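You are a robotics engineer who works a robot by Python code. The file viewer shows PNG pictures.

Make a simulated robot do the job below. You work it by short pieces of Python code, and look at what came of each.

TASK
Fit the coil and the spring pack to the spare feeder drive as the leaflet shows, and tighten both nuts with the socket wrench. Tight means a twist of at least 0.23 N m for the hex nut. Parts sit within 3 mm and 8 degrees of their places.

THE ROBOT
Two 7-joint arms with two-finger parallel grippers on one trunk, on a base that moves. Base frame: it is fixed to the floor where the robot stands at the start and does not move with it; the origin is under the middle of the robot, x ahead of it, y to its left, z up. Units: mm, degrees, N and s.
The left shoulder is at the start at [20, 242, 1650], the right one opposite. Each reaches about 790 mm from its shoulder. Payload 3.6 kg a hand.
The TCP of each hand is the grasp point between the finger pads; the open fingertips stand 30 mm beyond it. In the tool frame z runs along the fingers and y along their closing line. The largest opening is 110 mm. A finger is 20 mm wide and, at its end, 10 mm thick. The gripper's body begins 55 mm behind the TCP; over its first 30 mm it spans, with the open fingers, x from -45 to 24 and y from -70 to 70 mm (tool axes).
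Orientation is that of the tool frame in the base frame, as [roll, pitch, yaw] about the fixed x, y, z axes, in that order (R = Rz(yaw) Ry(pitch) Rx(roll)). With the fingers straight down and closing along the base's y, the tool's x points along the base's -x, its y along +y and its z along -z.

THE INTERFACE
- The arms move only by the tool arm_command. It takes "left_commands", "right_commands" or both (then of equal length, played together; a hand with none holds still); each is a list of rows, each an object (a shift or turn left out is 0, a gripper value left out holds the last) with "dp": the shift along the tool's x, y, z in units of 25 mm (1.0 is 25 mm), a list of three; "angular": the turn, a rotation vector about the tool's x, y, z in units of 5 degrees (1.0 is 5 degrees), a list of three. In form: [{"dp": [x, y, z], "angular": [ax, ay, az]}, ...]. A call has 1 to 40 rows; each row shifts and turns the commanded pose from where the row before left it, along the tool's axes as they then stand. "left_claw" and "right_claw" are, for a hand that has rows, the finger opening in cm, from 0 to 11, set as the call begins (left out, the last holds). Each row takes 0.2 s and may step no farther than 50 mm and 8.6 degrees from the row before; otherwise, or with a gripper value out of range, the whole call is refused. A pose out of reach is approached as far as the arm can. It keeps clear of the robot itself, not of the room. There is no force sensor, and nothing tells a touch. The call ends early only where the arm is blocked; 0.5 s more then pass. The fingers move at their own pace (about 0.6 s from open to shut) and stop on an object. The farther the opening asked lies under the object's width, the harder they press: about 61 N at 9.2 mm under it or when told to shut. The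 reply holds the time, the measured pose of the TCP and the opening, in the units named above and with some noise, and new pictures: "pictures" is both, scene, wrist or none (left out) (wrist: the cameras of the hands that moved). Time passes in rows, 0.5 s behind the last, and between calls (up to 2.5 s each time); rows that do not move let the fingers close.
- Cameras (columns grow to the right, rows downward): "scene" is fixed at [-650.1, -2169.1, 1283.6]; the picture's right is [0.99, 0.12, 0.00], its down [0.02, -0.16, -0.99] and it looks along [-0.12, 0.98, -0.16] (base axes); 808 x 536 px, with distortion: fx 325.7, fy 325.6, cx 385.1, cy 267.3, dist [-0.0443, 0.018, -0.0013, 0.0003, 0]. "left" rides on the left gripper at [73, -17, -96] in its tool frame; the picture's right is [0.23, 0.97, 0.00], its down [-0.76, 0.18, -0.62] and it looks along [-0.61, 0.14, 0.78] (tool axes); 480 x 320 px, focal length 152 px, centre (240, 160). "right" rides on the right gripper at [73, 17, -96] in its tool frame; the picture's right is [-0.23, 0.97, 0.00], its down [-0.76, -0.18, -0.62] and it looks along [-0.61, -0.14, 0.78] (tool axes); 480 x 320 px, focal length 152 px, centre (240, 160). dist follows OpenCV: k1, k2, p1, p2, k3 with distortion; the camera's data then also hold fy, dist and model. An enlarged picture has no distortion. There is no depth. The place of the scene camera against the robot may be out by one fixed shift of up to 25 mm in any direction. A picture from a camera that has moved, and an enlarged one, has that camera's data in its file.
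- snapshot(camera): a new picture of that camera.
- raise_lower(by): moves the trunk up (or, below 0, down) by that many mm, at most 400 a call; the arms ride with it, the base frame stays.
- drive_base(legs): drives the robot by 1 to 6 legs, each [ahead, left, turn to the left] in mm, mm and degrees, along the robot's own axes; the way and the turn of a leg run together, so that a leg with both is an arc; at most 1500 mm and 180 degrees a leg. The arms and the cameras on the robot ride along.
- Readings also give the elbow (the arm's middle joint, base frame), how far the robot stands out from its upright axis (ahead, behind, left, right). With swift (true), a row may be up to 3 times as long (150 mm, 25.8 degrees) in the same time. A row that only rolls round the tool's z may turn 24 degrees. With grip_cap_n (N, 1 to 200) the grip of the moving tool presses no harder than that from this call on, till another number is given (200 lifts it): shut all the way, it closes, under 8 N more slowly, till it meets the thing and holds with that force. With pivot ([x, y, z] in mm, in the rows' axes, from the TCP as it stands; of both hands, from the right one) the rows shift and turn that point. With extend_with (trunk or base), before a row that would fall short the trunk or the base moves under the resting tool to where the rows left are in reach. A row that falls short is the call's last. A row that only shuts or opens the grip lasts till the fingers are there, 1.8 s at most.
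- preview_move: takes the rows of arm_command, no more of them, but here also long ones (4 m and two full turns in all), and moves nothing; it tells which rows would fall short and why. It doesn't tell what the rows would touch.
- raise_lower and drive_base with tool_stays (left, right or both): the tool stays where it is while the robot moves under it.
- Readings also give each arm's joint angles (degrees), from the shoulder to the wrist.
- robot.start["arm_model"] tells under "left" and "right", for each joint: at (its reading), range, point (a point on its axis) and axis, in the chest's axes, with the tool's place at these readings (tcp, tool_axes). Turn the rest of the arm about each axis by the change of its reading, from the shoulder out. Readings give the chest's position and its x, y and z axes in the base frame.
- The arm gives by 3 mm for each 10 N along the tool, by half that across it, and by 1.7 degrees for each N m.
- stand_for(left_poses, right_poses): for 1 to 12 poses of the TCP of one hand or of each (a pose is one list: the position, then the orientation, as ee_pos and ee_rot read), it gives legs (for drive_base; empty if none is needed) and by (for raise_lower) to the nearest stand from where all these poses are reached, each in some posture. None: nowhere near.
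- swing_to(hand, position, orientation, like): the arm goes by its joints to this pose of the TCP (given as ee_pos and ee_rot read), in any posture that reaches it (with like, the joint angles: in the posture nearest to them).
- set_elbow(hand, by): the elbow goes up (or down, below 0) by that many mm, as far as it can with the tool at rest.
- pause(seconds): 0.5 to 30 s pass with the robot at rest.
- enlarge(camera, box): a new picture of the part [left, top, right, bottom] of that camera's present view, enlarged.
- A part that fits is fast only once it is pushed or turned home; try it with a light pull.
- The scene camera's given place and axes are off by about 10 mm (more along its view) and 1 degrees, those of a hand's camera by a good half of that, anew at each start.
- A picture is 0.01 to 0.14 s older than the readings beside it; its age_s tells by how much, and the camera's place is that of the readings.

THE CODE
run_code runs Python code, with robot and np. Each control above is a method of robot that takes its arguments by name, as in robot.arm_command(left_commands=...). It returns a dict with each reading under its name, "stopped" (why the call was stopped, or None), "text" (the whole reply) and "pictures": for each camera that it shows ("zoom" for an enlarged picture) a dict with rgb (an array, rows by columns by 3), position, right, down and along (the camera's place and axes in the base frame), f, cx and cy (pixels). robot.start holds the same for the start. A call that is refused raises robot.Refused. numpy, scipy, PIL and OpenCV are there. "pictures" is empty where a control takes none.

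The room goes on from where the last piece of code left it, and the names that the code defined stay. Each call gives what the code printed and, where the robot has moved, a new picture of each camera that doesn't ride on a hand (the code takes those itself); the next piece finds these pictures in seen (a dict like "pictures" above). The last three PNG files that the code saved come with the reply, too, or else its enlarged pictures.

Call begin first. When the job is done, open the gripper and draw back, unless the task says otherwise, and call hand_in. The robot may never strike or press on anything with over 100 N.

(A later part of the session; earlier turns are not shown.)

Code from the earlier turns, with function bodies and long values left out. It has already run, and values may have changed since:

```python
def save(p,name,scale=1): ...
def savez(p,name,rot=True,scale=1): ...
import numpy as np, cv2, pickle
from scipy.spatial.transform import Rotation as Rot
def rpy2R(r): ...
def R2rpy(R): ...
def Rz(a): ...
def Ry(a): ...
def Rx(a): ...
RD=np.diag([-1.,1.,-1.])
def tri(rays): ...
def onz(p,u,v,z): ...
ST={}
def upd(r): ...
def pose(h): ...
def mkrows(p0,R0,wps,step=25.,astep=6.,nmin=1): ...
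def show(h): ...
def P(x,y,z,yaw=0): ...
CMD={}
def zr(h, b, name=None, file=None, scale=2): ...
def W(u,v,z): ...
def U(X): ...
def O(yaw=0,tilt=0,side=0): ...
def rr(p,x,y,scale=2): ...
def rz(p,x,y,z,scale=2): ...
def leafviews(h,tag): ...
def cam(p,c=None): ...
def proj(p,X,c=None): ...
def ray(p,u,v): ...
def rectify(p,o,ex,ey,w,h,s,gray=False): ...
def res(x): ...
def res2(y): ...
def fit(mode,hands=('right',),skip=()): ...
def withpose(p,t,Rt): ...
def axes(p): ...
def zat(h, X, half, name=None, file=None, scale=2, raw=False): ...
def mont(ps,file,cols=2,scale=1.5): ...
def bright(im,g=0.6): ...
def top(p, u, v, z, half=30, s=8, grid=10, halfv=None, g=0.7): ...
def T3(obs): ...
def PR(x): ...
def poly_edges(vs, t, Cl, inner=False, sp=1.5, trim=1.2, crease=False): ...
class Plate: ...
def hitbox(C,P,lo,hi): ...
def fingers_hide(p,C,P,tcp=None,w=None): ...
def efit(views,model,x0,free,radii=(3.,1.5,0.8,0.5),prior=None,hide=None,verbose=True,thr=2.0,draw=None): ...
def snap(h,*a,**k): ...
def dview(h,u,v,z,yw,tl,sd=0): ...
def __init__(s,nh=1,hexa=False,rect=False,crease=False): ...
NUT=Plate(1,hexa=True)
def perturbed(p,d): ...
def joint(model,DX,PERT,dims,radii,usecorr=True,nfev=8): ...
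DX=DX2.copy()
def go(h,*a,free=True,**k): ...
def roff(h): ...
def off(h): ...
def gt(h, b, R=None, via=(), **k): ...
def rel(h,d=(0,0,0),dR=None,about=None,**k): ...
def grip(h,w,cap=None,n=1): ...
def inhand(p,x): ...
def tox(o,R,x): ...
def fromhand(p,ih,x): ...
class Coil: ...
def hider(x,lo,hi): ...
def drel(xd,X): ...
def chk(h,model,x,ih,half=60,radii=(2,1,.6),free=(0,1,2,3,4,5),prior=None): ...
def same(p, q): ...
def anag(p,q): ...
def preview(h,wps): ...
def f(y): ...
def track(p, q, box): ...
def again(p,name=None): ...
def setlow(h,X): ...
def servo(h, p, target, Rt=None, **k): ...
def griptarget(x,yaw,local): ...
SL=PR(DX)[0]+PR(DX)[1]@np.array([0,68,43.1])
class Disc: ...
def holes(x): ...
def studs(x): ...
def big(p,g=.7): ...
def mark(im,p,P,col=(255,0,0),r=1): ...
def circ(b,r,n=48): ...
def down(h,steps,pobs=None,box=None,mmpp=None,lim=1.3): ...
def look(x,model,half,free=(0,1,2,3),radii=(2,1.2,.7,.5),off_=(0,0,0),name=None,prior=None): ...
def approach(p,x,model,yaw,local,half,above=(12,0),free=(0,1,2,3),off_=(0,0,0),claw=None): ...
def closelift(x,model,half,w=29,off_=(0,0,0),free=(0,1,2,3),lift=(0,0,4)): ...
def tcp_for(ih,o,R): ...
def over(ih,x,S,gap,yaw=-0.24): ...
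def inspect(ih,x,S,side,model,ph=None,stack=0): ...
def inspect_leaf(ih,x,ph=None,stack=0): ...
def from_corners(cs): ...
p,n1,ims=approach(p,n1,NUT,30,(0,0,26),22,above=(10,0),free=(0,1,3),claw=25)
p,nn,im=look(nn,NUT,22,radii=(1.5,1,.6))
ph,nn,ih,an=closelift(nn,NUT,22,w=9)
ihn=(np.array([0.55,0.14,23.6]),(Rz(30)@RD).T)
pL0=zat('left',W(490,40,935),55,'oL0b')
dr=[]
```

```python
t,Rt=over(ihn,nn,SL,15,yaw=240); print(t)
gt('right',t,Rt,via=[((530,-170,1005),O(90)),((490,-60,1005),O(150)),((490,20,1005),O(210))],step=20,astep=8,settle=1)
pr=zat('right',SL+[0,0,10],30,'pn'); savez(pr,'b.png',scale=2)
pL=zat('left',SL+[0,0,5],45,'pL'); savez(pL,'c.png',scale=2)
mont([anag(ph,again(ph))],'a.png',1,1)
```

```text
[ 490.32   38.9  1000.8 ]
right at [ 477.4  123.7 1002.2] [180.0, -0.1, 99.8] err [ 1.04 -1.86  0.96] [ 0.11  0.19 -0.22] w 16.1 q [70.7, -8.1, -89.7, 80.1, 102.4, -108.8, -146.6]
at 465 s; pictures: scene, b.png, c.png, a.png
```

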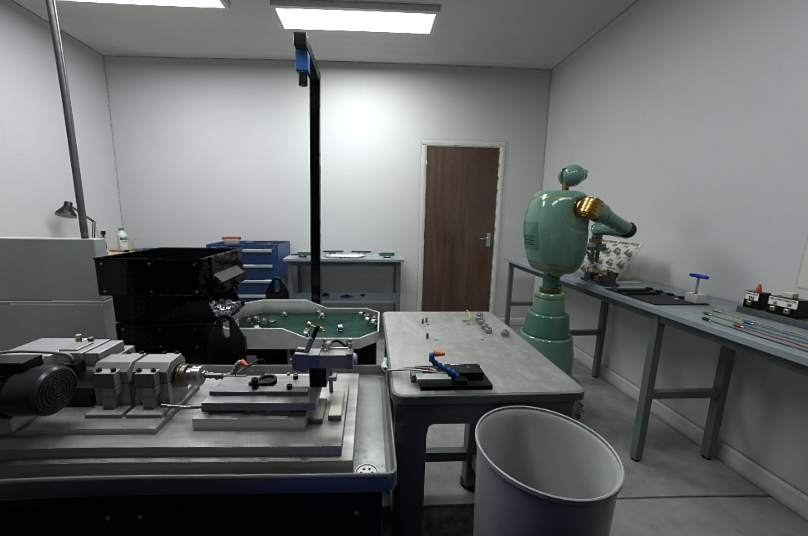

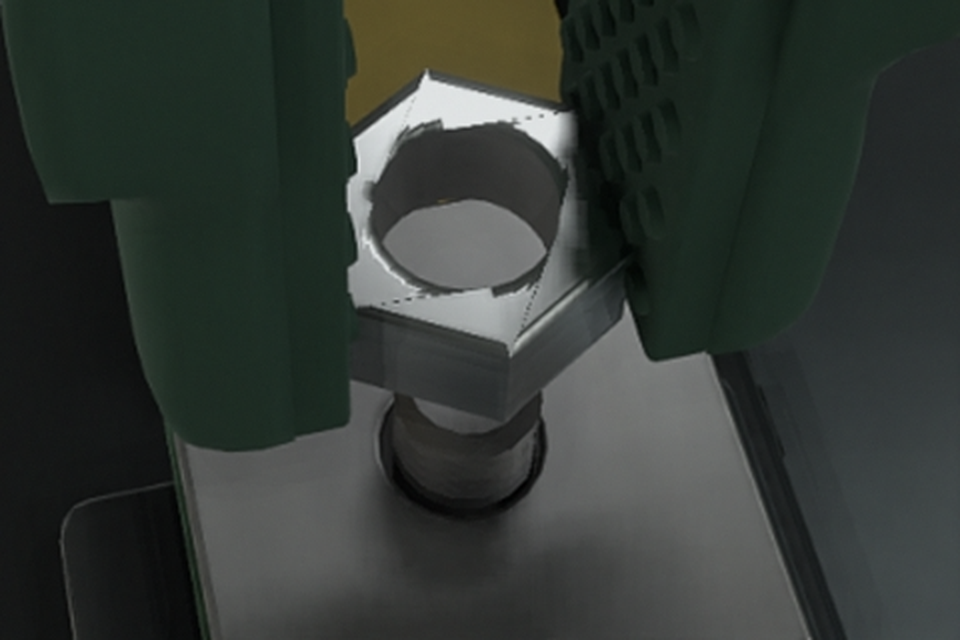

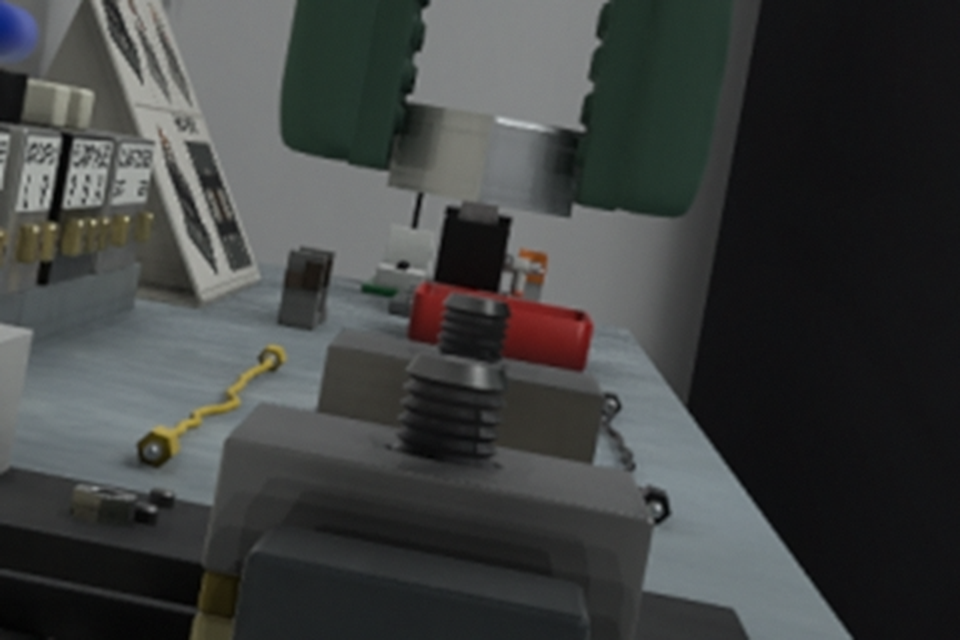

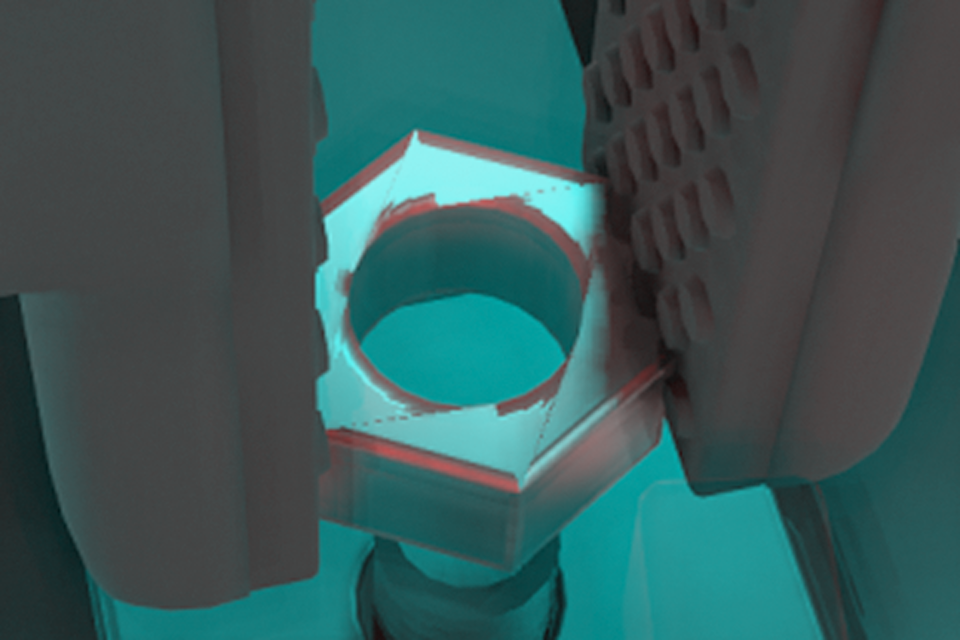

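```python
src21=r'''
def sidev(p,S,half=22,s=14,g=.7,dz=0,hz=None):
    # view on the upright plane through S that faces the camera; grid in mm from S
    hz=hz or half
    C=cam(p)[0]; d=S-C; d[2]=0; d/=np.linalg.norm(d); ex=np.array([d[1],-d[0],0]); ez=np.array([0,0,1.])
    im,m=rectify(p,S-ex*half+ez*(hz+dz),ex,-ez,2*half,2*hz,s); im=bright(im,g).copy()
    for a in range(-int(half//5)*5,int(half)+1,5):
        x=int(round((a+half)*s)); cv2.putText(im,'%d'%a,(x-8,10),0,.35,(255,255,0),1)
        for z in range(int(np.ceil((dz-hz)/5))*5,int(dz+hz)+1,5):
            y=int(round((hz+dz-z)*s)); cv2.drawMarker(im,(x,y),(255,0,0),cv2.MARKER_CROSS,5,1)
            if a==0: cv2.putText(im,'%d'%z,(0,y+4),0,.35,(255,255,0),1)
    return im
def nutlook(S,gap):
    pr=zat('right',S+[0,0,6],15,'pr'); xr=fromhand(pr,ihn,nn); h=U(PR(xr)[0]); zs=h[2]-8-gap
    im=big(pr,.55); mark(im,pr,circ([h[0],h[1],zs],3.7),(255,0,0)); mark(im,pr,circ([h[0],h[1],zs-1.2],4.9),(255,160,0)); mark(im,pr,circ(h,5.27),(0,255,255))
    print('nut by right cam',h,'nominal stud',U(S))
    pL=zat('left',S+[0,0,2],36,'pL'); mont([im,sidev(pL,S,22.8,14)],'a.png',2,1); return pr,pL,h
'''
open('h21.py','w').write(src21); exec(src21)
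rel('right',(0,0,-12.5),step=5,settle=1)
pr,pL,h=nutlook(SL,2.5)
```

```text
right at [477.6 124.3 987.5] [180.0, -0.1, 99.7] err [ 1.24 -1.26 -1.24] [ 0.11  0.19 -0.32] w 16.1 q [69.2, -8.2, -90.2, 79.1, 100.4, -107.5, -147.9]
nut by right cam [491.09  39.7  964.65] nominal stud [490.46  39.45 954.2 ]
at 466 s; pictures: scene, a.png
```

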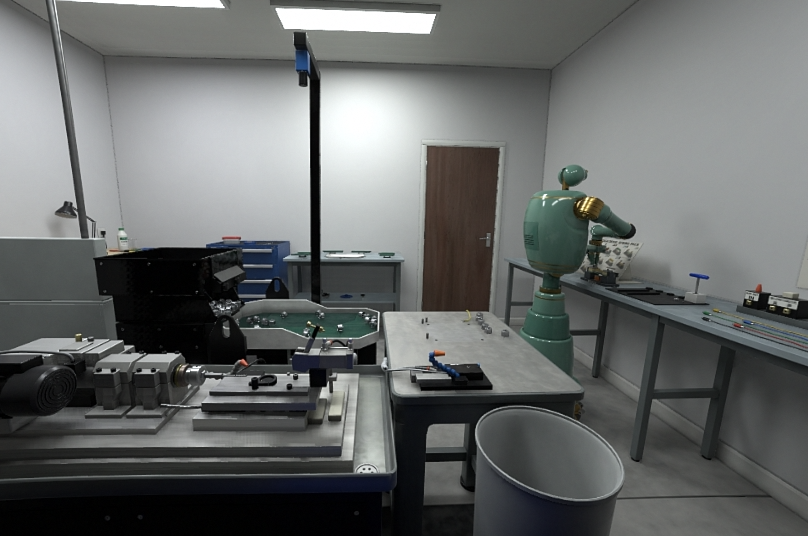

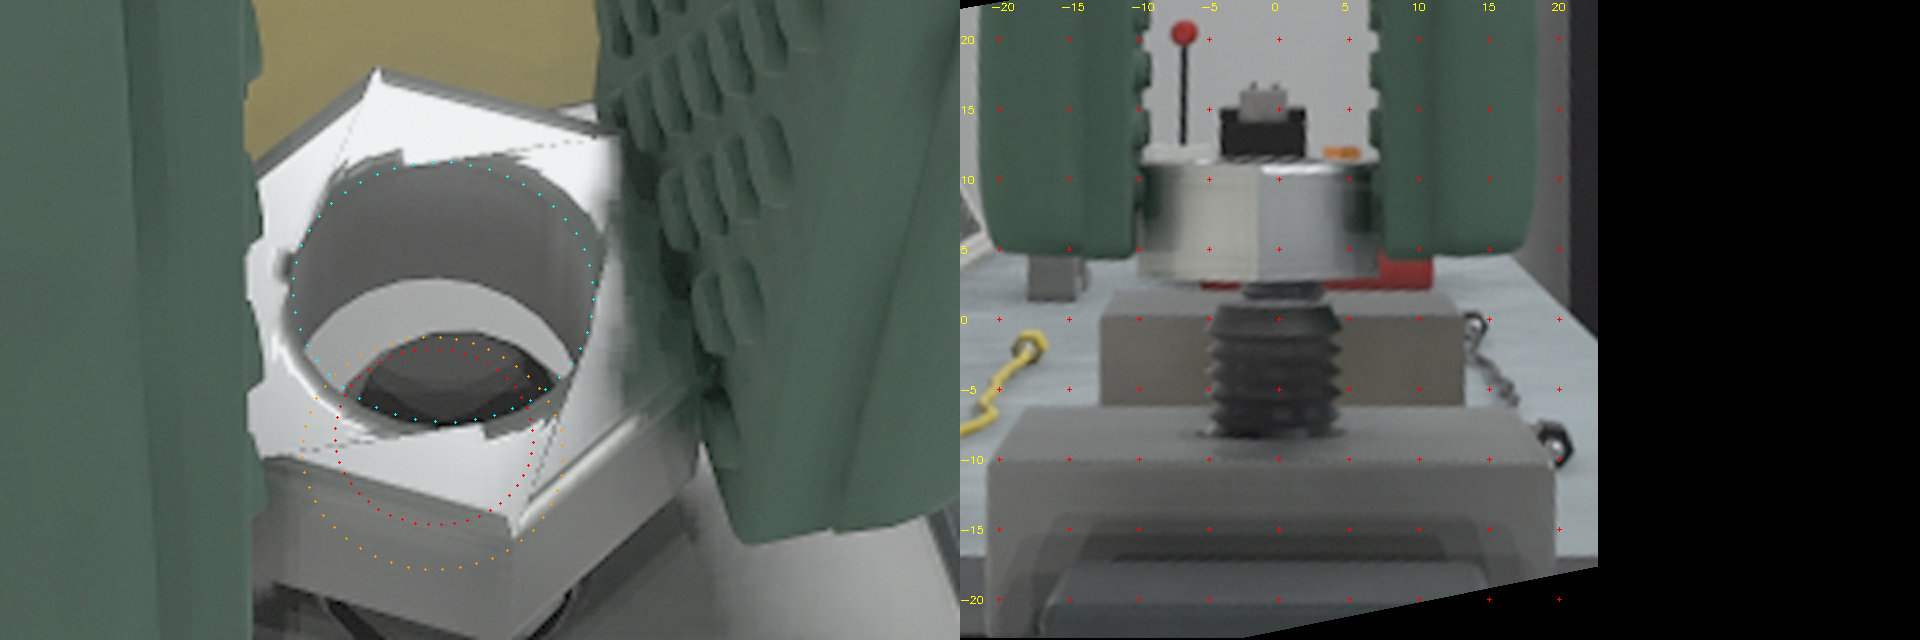

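```python
rel('right',(-1.05,-0.35,-1),quiet=True,free=False)
pr,pL,h=nutlook(SL,1.5)
```

```text
nut by right cam [489.88  39.15 963.65] nominal stud [490.46  39.45 954.2 ]
at 467 s; pictures: scene, a.png
```

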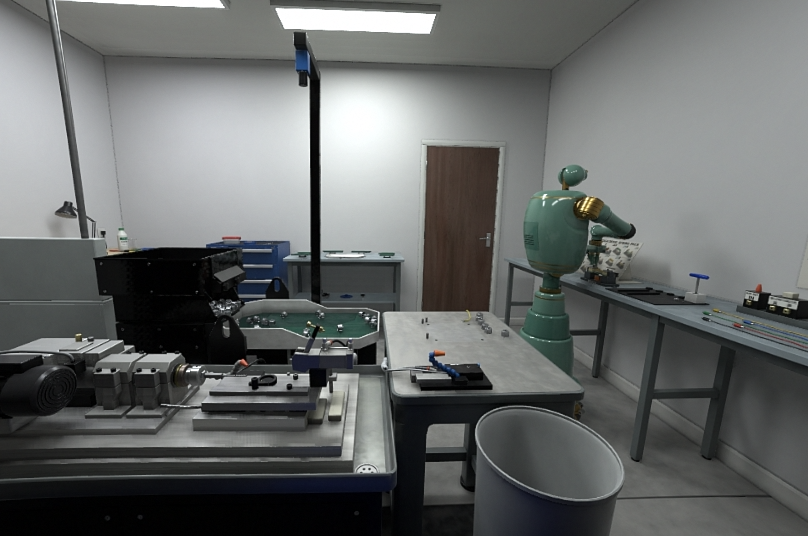

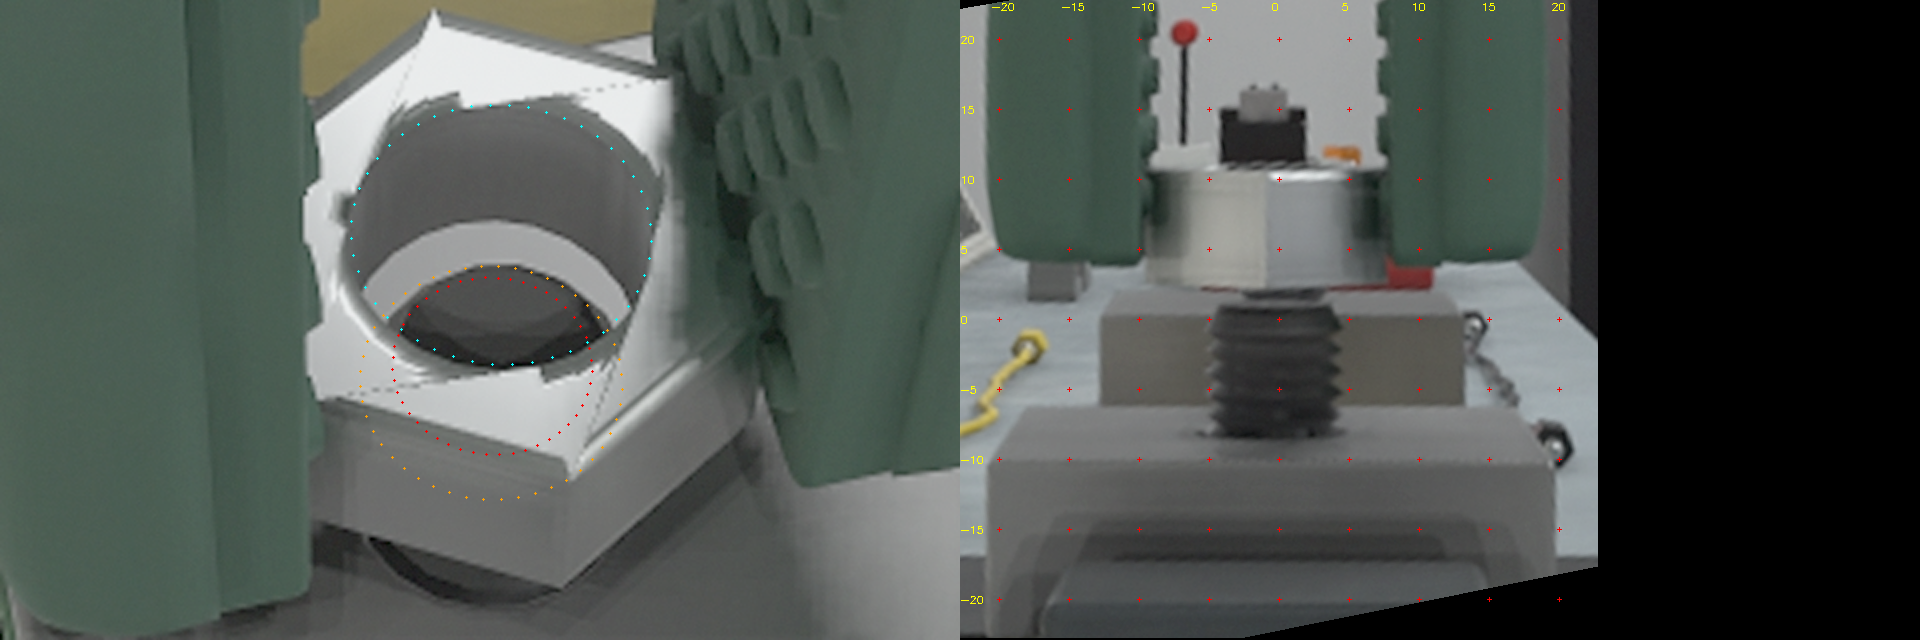

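```python
rel('right',(-0.3,-0.2,-1),quiet=True,free=False)
ims=[]
for i in range(5):
    last=pose('right')[0]
    rel('right',(0,0,-1),quiet=True,free=False)
    pL=zat('left',SL+[0,0,2],36,'pL'); ims.append(sidev(pL,SL,20,12,hz=15))
    mv=np.linalg.norm(pose('right')[0]-last); print(i,U(pose('right')[0]),'moved %.2f'%mv,ST['right_ee_rot'])
    if mv<0.2 and i>1: break
mont(ims,'a.png',3,1.2)
```

```text
0 [490.14  37.97 986.5 ] moved 0.66 [180.0, -0.1, 99.7]
1 [490.71  38.88 985.2 ] moved 1.69 [180.0, -0.1, 99.7]
2 [491.12  38.91 984.7 ] moved 0.65 [180.0, 0.0, 99.7]
3 [490.03  39.1  982.3 ] moved 2.64 [180.0, -0.1, 99.7]
4 [490.03  39.1  982.2 ] moved 0.10 [180.0, -0.1, 99.7]
at 470 s; pictures: scene, a.png
```

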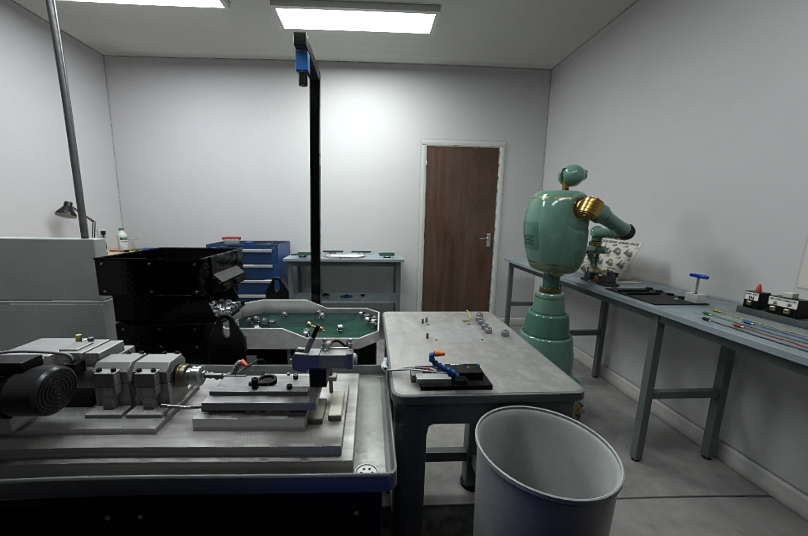

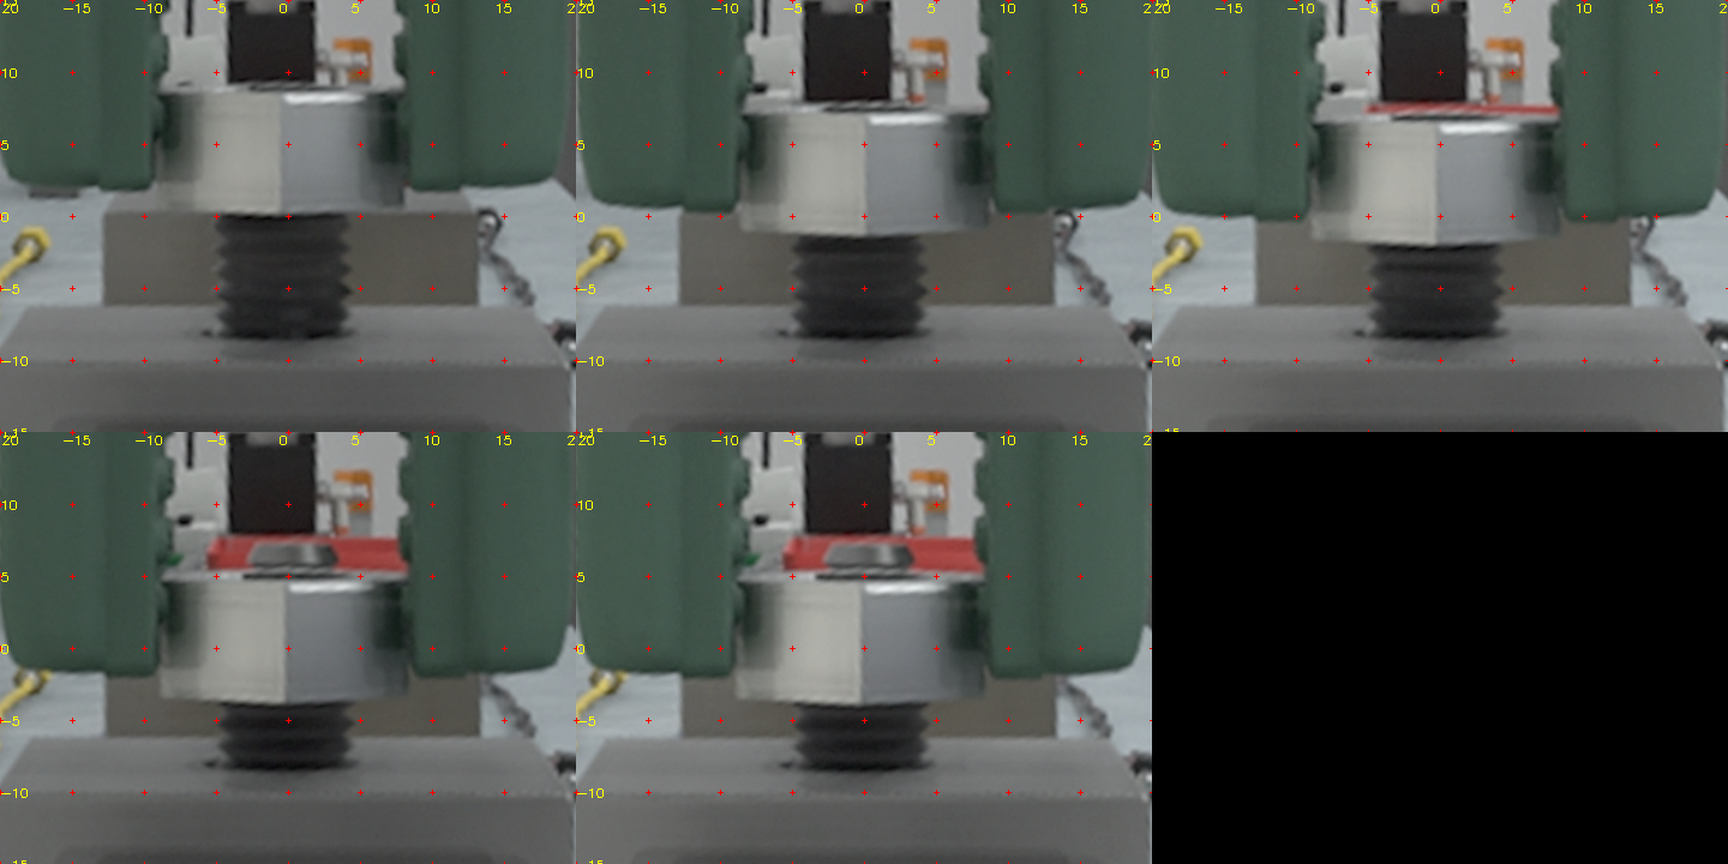

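```python
import time
import re,glob
src={f:open(f).read() for f in sorted(glob.glob('h*.py'),key=lambda s:(len(s),s))}
def showdef(name):
    last=None
    for f,s in src.items():
        m=list(re.finditer(r'^def '+name+r'\(.*?(?=^\S|\Z)',s,flags=re.S|re.M))
        if m: last=(f,m[-1].group(0))
    print('#',last[0] if last else None); print(last[1] if last else '')
for fn in ['rel','go','gt','grip','pose','off','nutlook','sidev','over','O','approach','closelift','inhand','fromhand','griptarget','look','servo','snap','zat','again','preview','upd','call']:
    showdef(fn)
```

```text
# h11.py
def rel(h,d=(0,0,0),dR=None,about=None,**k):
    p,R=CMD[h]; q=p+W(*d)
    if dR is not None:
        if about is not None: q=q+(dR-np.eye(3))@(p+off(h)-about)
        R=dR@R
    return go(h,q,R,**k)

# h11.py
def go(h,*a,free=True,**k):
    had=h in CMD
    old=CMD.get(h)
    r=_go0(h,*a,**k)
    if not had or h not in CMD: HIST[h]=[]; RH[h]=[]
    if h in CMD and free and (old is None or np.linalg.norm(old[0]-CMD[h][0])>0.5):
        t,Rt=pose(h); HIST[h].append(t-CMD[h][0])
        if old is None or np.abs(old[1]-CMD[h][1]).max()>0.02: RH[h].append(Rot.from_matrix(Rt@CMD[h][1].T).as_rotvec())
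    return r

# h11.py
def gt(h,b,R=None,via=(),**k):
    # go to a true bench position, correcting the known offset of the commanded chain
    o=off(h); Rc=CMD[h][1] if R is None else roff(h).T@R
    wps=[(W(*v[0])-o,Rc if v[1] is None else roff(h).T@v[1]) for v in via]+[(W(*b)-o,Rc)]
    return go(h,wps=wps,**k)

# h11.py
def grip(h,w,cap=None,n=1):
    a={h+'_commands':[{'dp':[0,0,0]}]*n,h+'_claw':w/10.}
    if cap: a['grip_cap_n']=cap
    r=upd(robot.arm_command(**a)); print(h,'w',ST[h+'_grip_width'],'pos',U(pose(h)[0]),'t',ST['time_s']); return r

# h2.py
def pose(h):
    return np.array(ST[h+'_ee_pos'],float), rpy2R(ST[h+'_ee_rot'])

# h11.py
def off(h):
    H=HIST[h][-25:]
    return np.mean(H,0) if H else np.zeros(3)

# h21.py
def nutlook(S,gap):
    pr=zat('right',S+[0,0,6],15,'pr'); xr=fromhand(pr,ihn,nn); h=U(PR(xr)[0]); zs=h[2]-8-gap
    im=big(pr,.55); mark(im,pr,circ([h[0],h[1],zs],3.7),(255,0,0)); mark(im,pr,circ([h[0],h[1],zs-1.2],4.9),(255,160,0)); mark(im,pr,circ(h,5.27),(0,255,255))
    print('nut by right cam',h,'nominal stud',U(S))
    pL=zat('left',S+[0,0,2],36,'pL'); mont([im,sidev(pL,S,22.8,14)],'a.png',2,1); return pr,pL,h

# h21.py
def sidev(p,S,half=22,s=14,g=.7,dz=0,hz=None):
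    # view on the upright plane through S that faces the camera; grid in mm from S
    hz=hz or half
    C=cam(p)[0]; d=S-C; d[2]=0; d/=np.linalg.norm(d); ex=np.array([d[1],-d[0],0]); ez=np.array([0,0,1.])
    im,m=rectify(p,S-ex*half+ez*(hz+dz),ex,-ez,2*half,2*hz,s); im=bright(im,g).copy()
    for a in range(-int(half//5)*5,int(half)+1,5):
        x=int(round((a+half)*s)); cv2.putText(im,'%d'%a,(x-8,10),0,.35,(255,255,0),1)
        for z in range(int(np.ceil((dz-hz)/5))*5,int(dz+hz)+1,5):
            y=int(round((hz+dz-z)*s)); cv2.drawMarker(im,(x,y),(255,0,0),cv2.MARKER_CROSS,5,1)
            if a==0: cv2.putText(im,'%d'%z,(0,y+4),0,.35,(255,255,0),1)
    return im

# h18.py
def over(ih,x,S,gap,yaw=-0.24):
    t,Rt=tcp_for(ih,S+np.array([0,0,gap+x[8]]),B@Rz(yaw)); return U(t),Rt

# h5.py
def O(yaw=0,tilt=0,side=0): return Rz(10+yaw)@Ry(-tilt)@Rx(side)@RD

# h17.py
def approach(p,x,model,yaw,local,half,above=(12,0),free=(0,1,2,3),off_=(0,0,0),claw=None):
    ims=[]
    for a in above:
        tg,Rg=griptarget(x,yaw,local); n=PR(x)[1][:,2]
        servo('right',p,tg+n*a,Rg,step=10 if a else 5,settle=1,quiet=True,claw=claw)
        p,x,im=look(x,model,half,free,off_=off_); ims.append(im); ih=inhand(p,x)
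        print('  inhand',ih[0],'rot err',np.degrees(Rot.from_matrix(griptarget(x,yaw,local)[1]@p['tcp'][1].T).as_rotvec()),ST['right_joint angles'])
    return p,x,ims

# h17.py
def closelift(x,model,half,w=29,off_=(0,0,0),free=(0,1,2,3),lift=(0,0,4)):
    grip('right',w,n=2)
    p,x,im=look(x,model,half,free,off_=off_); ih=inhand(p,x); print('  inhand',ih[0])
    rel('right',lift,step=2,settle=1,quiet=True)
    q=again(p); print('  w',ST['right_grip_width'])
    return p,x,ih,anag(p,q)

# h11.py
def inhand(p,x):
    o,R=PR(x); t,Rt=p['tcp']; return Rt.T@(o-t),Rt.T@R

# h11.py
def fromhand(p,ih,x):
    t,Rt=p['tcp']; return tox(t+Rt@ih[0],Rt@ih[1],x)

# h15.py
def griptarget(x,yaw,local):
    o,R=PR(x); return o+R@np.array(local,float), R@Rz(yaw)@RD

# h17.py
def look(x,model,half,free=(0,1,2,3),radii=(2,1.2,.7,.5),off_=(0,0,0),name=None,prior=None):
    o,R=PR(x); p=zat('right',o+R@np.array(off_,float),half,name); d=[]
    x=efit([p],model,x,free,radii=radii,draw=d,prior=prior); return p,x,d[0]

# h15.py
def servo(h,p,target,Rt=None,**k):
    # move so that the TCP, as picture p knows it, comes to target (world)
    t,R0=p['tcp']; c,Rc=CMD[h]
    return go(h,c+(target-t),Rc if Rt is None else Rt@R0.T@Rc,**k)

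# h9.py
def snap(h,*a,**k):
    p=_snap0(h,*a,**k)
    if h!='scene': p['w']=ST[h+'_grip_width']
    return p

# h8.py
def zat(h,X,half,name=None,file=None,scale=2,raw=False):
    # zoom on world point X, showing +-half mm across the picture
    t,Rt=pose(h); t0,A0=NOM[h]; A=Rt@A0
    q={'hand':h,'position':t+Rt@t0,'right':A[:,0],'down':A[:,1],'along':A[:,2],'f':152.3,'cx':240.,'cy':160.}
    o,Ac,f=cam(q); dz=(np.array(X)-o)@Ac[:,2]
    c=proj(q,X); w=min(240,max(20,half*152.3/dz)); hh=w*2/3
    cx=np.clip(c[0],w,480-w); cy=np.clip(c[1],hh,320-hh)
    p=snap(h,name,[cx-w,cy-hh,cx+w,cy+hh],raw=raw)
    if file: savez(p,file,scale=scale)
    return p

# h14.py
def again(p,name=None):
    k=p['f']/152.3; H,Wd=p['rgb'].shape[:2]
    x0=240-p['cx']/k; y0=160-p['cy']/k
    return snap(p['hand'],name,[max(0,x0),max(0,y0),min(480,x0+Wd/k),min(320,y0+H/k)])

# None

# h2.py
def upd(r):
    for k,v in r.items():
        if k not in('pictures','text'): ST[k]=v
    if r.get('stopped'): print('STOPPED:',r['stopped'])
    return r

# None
at 470 s; pictures: none, as the robot has not moved
```

```python
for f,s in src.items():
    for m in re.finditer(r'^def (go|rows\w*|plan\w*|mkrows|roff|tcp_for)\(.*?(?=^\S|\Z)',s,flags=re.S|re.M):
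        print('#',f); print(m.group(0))
print(CMD['right'][0],U(CMD['right'][0]),off('right'),U(pose('right')[0]))
pL0=zat('left',SL+[0,0,2],36,'pL0'); pr0=zat('right',SL+[0,0,3],20,'pr0')
mont([big(pr0,.55),sidev(pL0,SL,22.8,14)],'a.png',2,1)
```

```text
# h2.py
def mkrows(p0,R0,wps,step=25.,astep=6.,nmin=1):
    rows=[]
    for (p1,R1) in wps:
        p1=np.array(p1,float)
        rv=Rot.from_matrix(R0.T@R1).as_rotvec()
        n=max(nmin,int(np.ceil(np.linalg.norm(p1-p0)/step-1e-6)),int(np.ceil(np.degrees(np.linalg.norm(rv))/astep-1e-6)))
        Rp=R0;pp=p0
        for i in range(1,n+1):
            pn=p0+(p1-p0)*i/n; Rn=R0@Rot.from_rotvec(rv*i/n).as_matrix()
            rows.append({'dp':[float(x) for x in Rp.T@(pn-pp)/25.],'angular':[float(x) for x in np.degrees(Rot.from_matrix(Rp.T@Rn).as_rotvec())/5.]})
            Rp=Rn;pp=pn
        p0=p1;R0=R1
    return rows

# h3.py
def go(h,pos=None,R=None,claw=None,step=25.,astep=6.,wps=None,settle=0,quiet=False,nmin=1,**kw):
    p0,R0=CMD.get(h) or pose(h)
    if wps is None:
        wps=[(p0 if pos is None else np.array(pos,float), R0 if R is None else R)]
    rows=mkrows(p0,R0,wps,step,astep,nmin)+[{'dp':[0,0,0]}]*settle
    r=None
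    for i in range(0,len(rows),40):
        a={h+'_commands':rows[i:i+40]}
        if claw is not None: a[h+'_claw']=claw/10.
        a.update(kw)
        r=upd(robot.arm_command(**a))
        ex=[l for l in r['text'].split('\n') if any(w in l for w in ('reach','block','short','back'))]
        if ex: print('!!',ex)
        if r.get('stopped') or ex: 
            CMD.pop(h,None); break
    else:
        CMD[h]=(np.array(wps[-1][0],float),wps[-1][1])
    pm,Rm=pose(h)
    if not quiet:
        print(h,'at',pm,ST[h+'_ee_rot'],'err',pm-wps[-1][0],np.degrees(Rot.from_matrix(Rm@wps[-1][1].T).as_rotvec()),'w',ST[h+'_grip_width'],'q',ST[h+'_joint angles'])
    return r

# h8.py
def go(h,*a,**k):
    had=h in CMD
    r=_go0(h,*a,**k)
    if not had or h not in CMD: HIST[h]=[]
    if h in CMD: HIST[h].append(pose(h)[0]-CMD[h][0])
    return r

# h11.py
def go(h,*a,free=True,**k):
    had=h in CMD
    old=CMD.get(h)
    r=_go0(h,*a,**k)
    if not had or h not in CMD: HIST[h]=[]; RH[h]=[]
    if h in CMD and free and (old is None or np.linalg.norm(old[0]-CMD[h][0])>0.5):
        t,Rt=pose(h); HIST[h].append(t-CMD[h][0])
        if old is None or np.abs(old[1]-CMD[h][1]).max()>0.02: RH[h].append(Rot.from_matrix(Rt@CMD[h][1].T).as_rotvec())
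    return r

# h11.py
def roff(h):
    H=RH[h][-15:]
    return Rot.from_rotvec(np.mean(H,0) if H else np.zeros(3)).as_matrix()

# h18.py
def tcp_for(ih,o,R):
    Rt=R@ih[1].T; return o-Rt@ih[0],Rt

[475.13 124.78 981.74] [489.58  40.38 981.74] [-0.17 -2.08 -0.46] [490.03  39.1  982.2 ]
at 470 s; pictures: a.png
```

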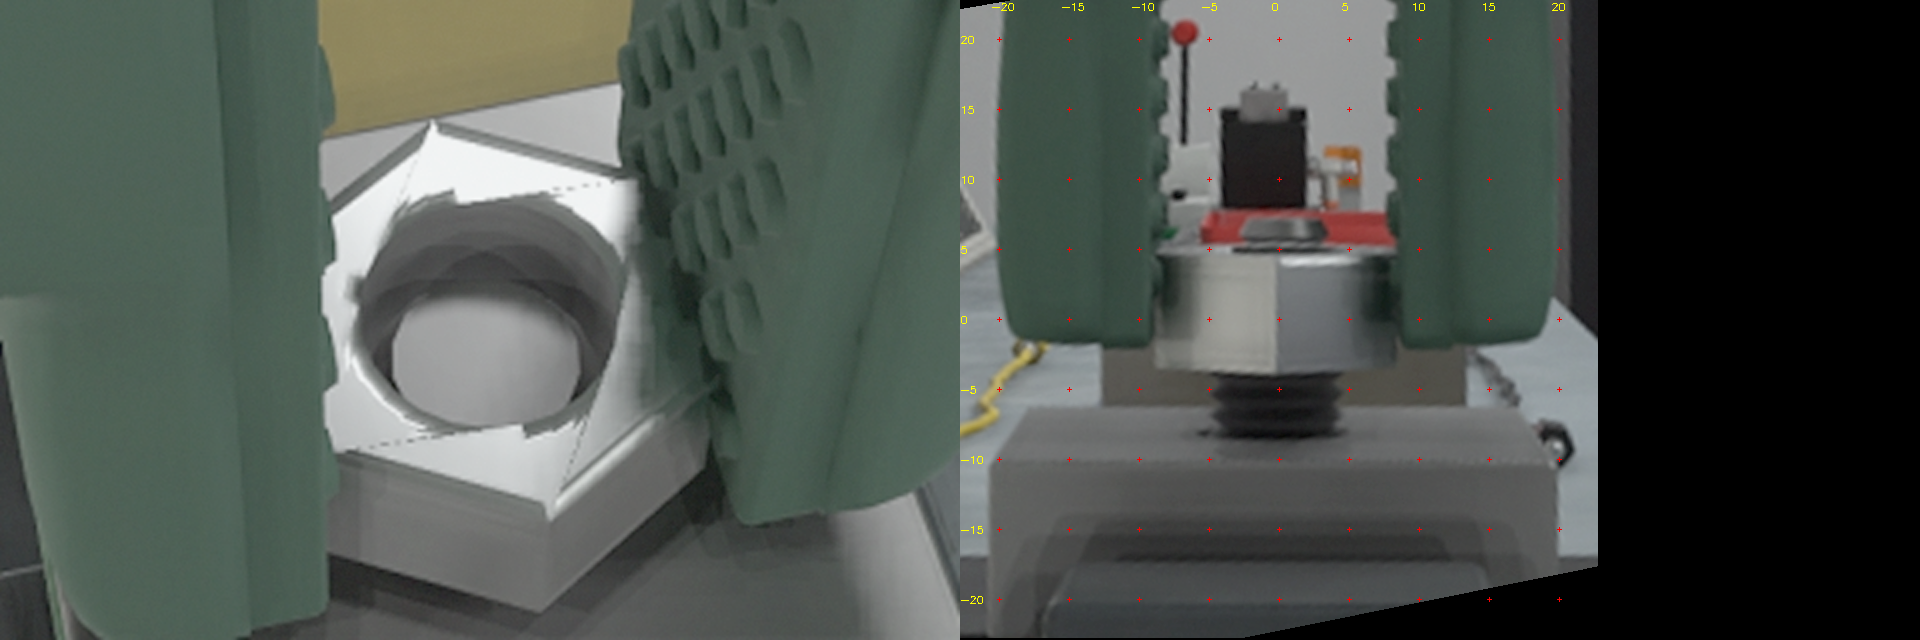

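```python
open('h22.py','w').write('''
def yawof(R): 
    # bench yaw as in O(yaw)
    M=R@RD.T; return np.degrees(np.arctan2(M[1,0],M[0,0]))-10
def screw(deg,dz,ax=(0,0),seg=12,h='right',claw=None,settle=0,astep=12):
    # turn by deg (negative = clockwise from above) about the vertical through tool-frame point ax, rising dz
    p,R=CMD[h]; c=p+R@np.array([ax[0],ax[1],0.]); n=max(1,int(np.ceil(abs(deg)/seg))); wps=[]
    for i in range(1,n+1):
        dR=Rz(deg*i/n); wps.append((c+dR@(p-c)+np.array([0,0,dz*i/n]),dR@R))
    r=go(h,wps=wps,astep=astep,quiet=True,free=False,claw=claw,settle=settle)
    t,Rt=pose(h)
    if h in CMD:
        e=np.degrees(Rot.from_matrix(Rt@CMD[h][1].T).as_rotvec())
        print('yaw %.1f rot err %s pos %s poserr %s w %.1f q7 %.1f t %.1f'%(yawof(Rt),e.round(2),U(t).round(1),(U(t)-U(CMD[h][0]+off(h))).round(1),ST[h+'_grip_width'],ST[h+'_joint angles'][6],ST['time_s']))
    return r
''')
exec(open('h22.py').read())
print(yawof(CMD['right'][1]), ihn[0], np.degrees(Rot.from_matrix(pose('right')[1]@CMD['right'][1].T).as_rotvec()))
screw(-60,-0.25,ax=ihn[0][:2],seg=6,astep=6)
pL1=again(pL0); pr1=again(pr0)
mont([big(pr1,.55),sidev(pL1,SL,22.8,14)],'a.png',2,1)
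```

```text
-89.97660113852126 [ 0.55  0.14 23.6 ] [ 0.11  0.19 -0.32]
yaw -150.3 rot err [ 0.19 -0.28 -0.32] pos [489.7  38.9 982.3] poserr [1.  0.1 1.3] w 16.1 q7 -88.5 t 472.4
at 472 s; pictures: scene, a.png
```

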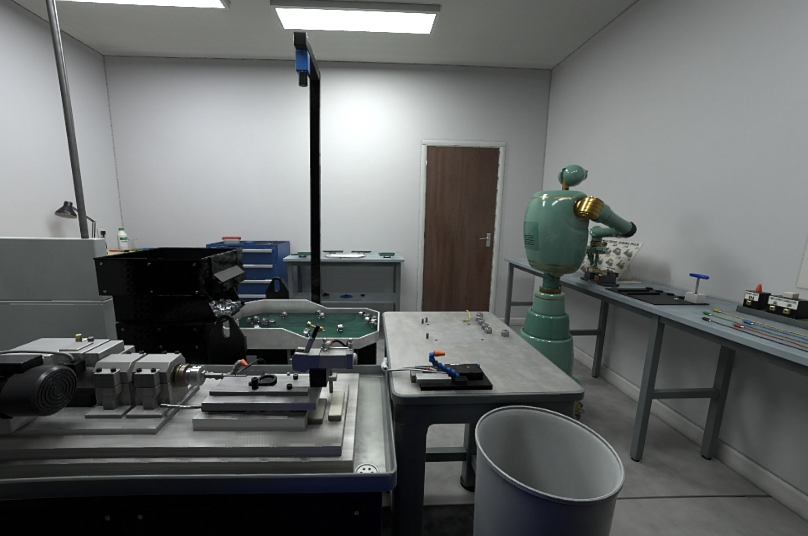

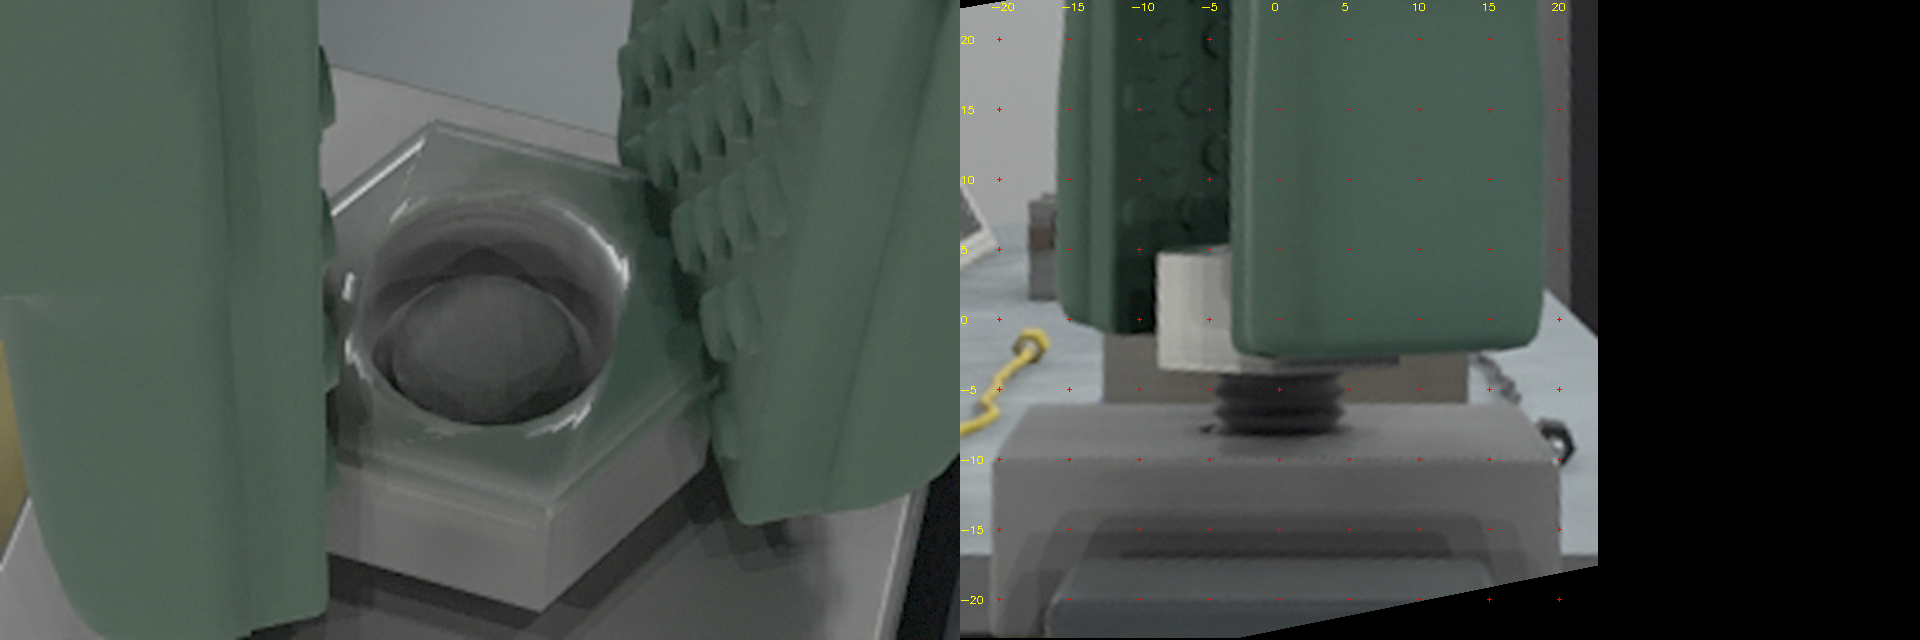

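```python
screw(-120,-0.5,ax=ihn[0][:2],seg=8,astep=8)
pL2=again(pL0); pr2=again(pr0)
mont([big(pr2,.55),sidev(pL2,SL,22.8,14)],'a.png',2,1)
mont([sidev(p,SL,12,26,dz=-2) for p in (pL0,pL1,pL2)],'b.png',3,1)
```

```text
yaw 90.0 rot err [-0.07 -0.38 -0.02] pos [489.4  40.7 981.9] poserr [0.1 1.3 1.4] w 16.1 q7 29.0 t 475.7
at 476 s; pictures: scene, a.png, b.png
```

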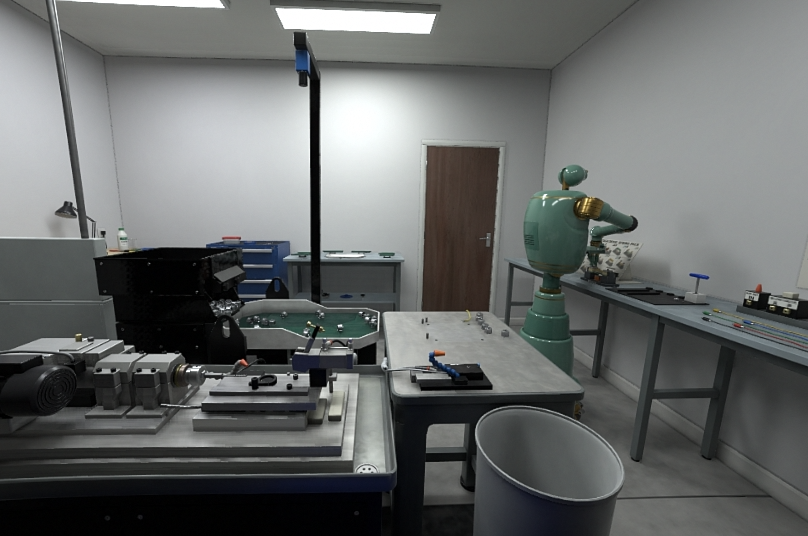

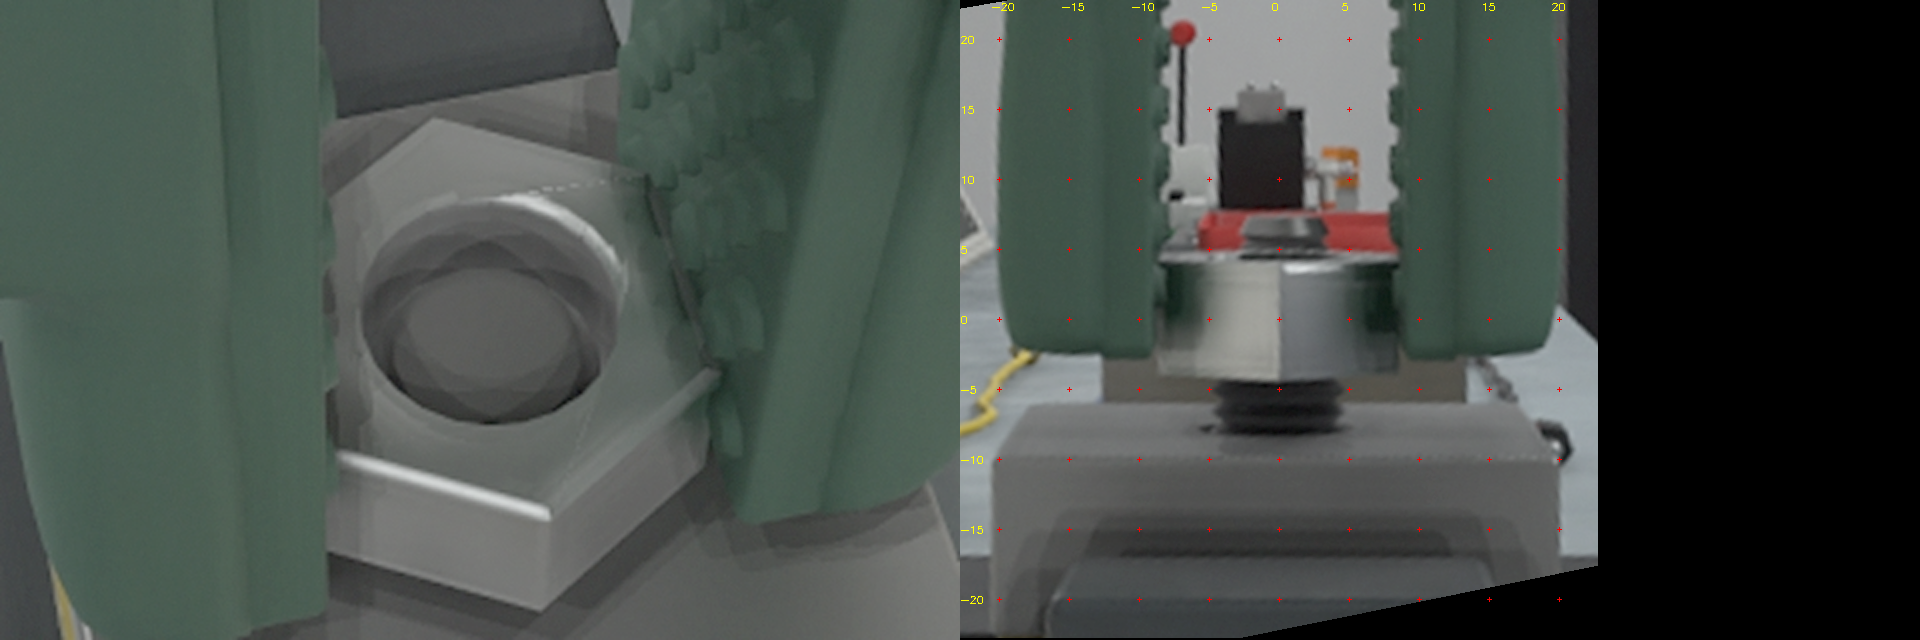

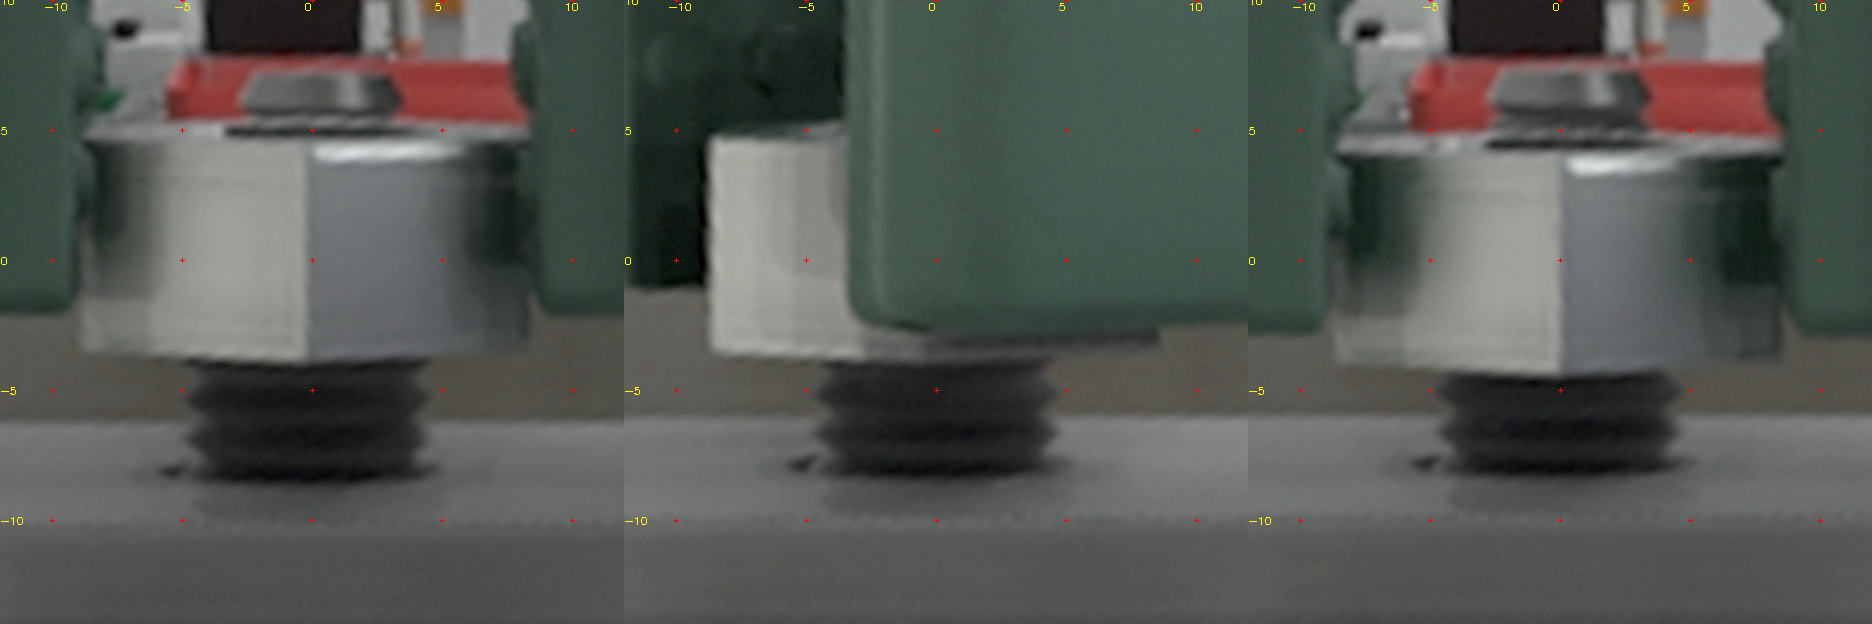

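```python
screw(-120,-0.3,ax=ihn[0][:2],seg=8,astep=8)
pL3=again(pL0); pr3=again(pr0)
rel('right',(0,0,3.0),step=1.5,quiet=True,free=False); print(U(pose('right')[0]))
pL4=again(pL0); pr4=again(pr0)
rel('right',(0,0,-2.0),step=1.5,quiet=True,free=False); print(U(pose('right')[0]))
mont([big(pr3,.55),big(pr4,.55)],'a.png',2,1)
mont([sidev(p,SL,12,26,dz=-2) for p in (pL2,pL3,pL4)],'b.png',3,1)
```

```text
yaw -30.1 rot err [-0.25 -0.51 -0.12] pos [490.8  38.6 981.8] poserr [1.2 0.1 1.6] w 16.1 q7 145.4 t 479.0
[490.75  38.57 981.8 ]
[490.75  38.57 981.8 ]
at 480 s; pictures: scene, a.png, b.png
```

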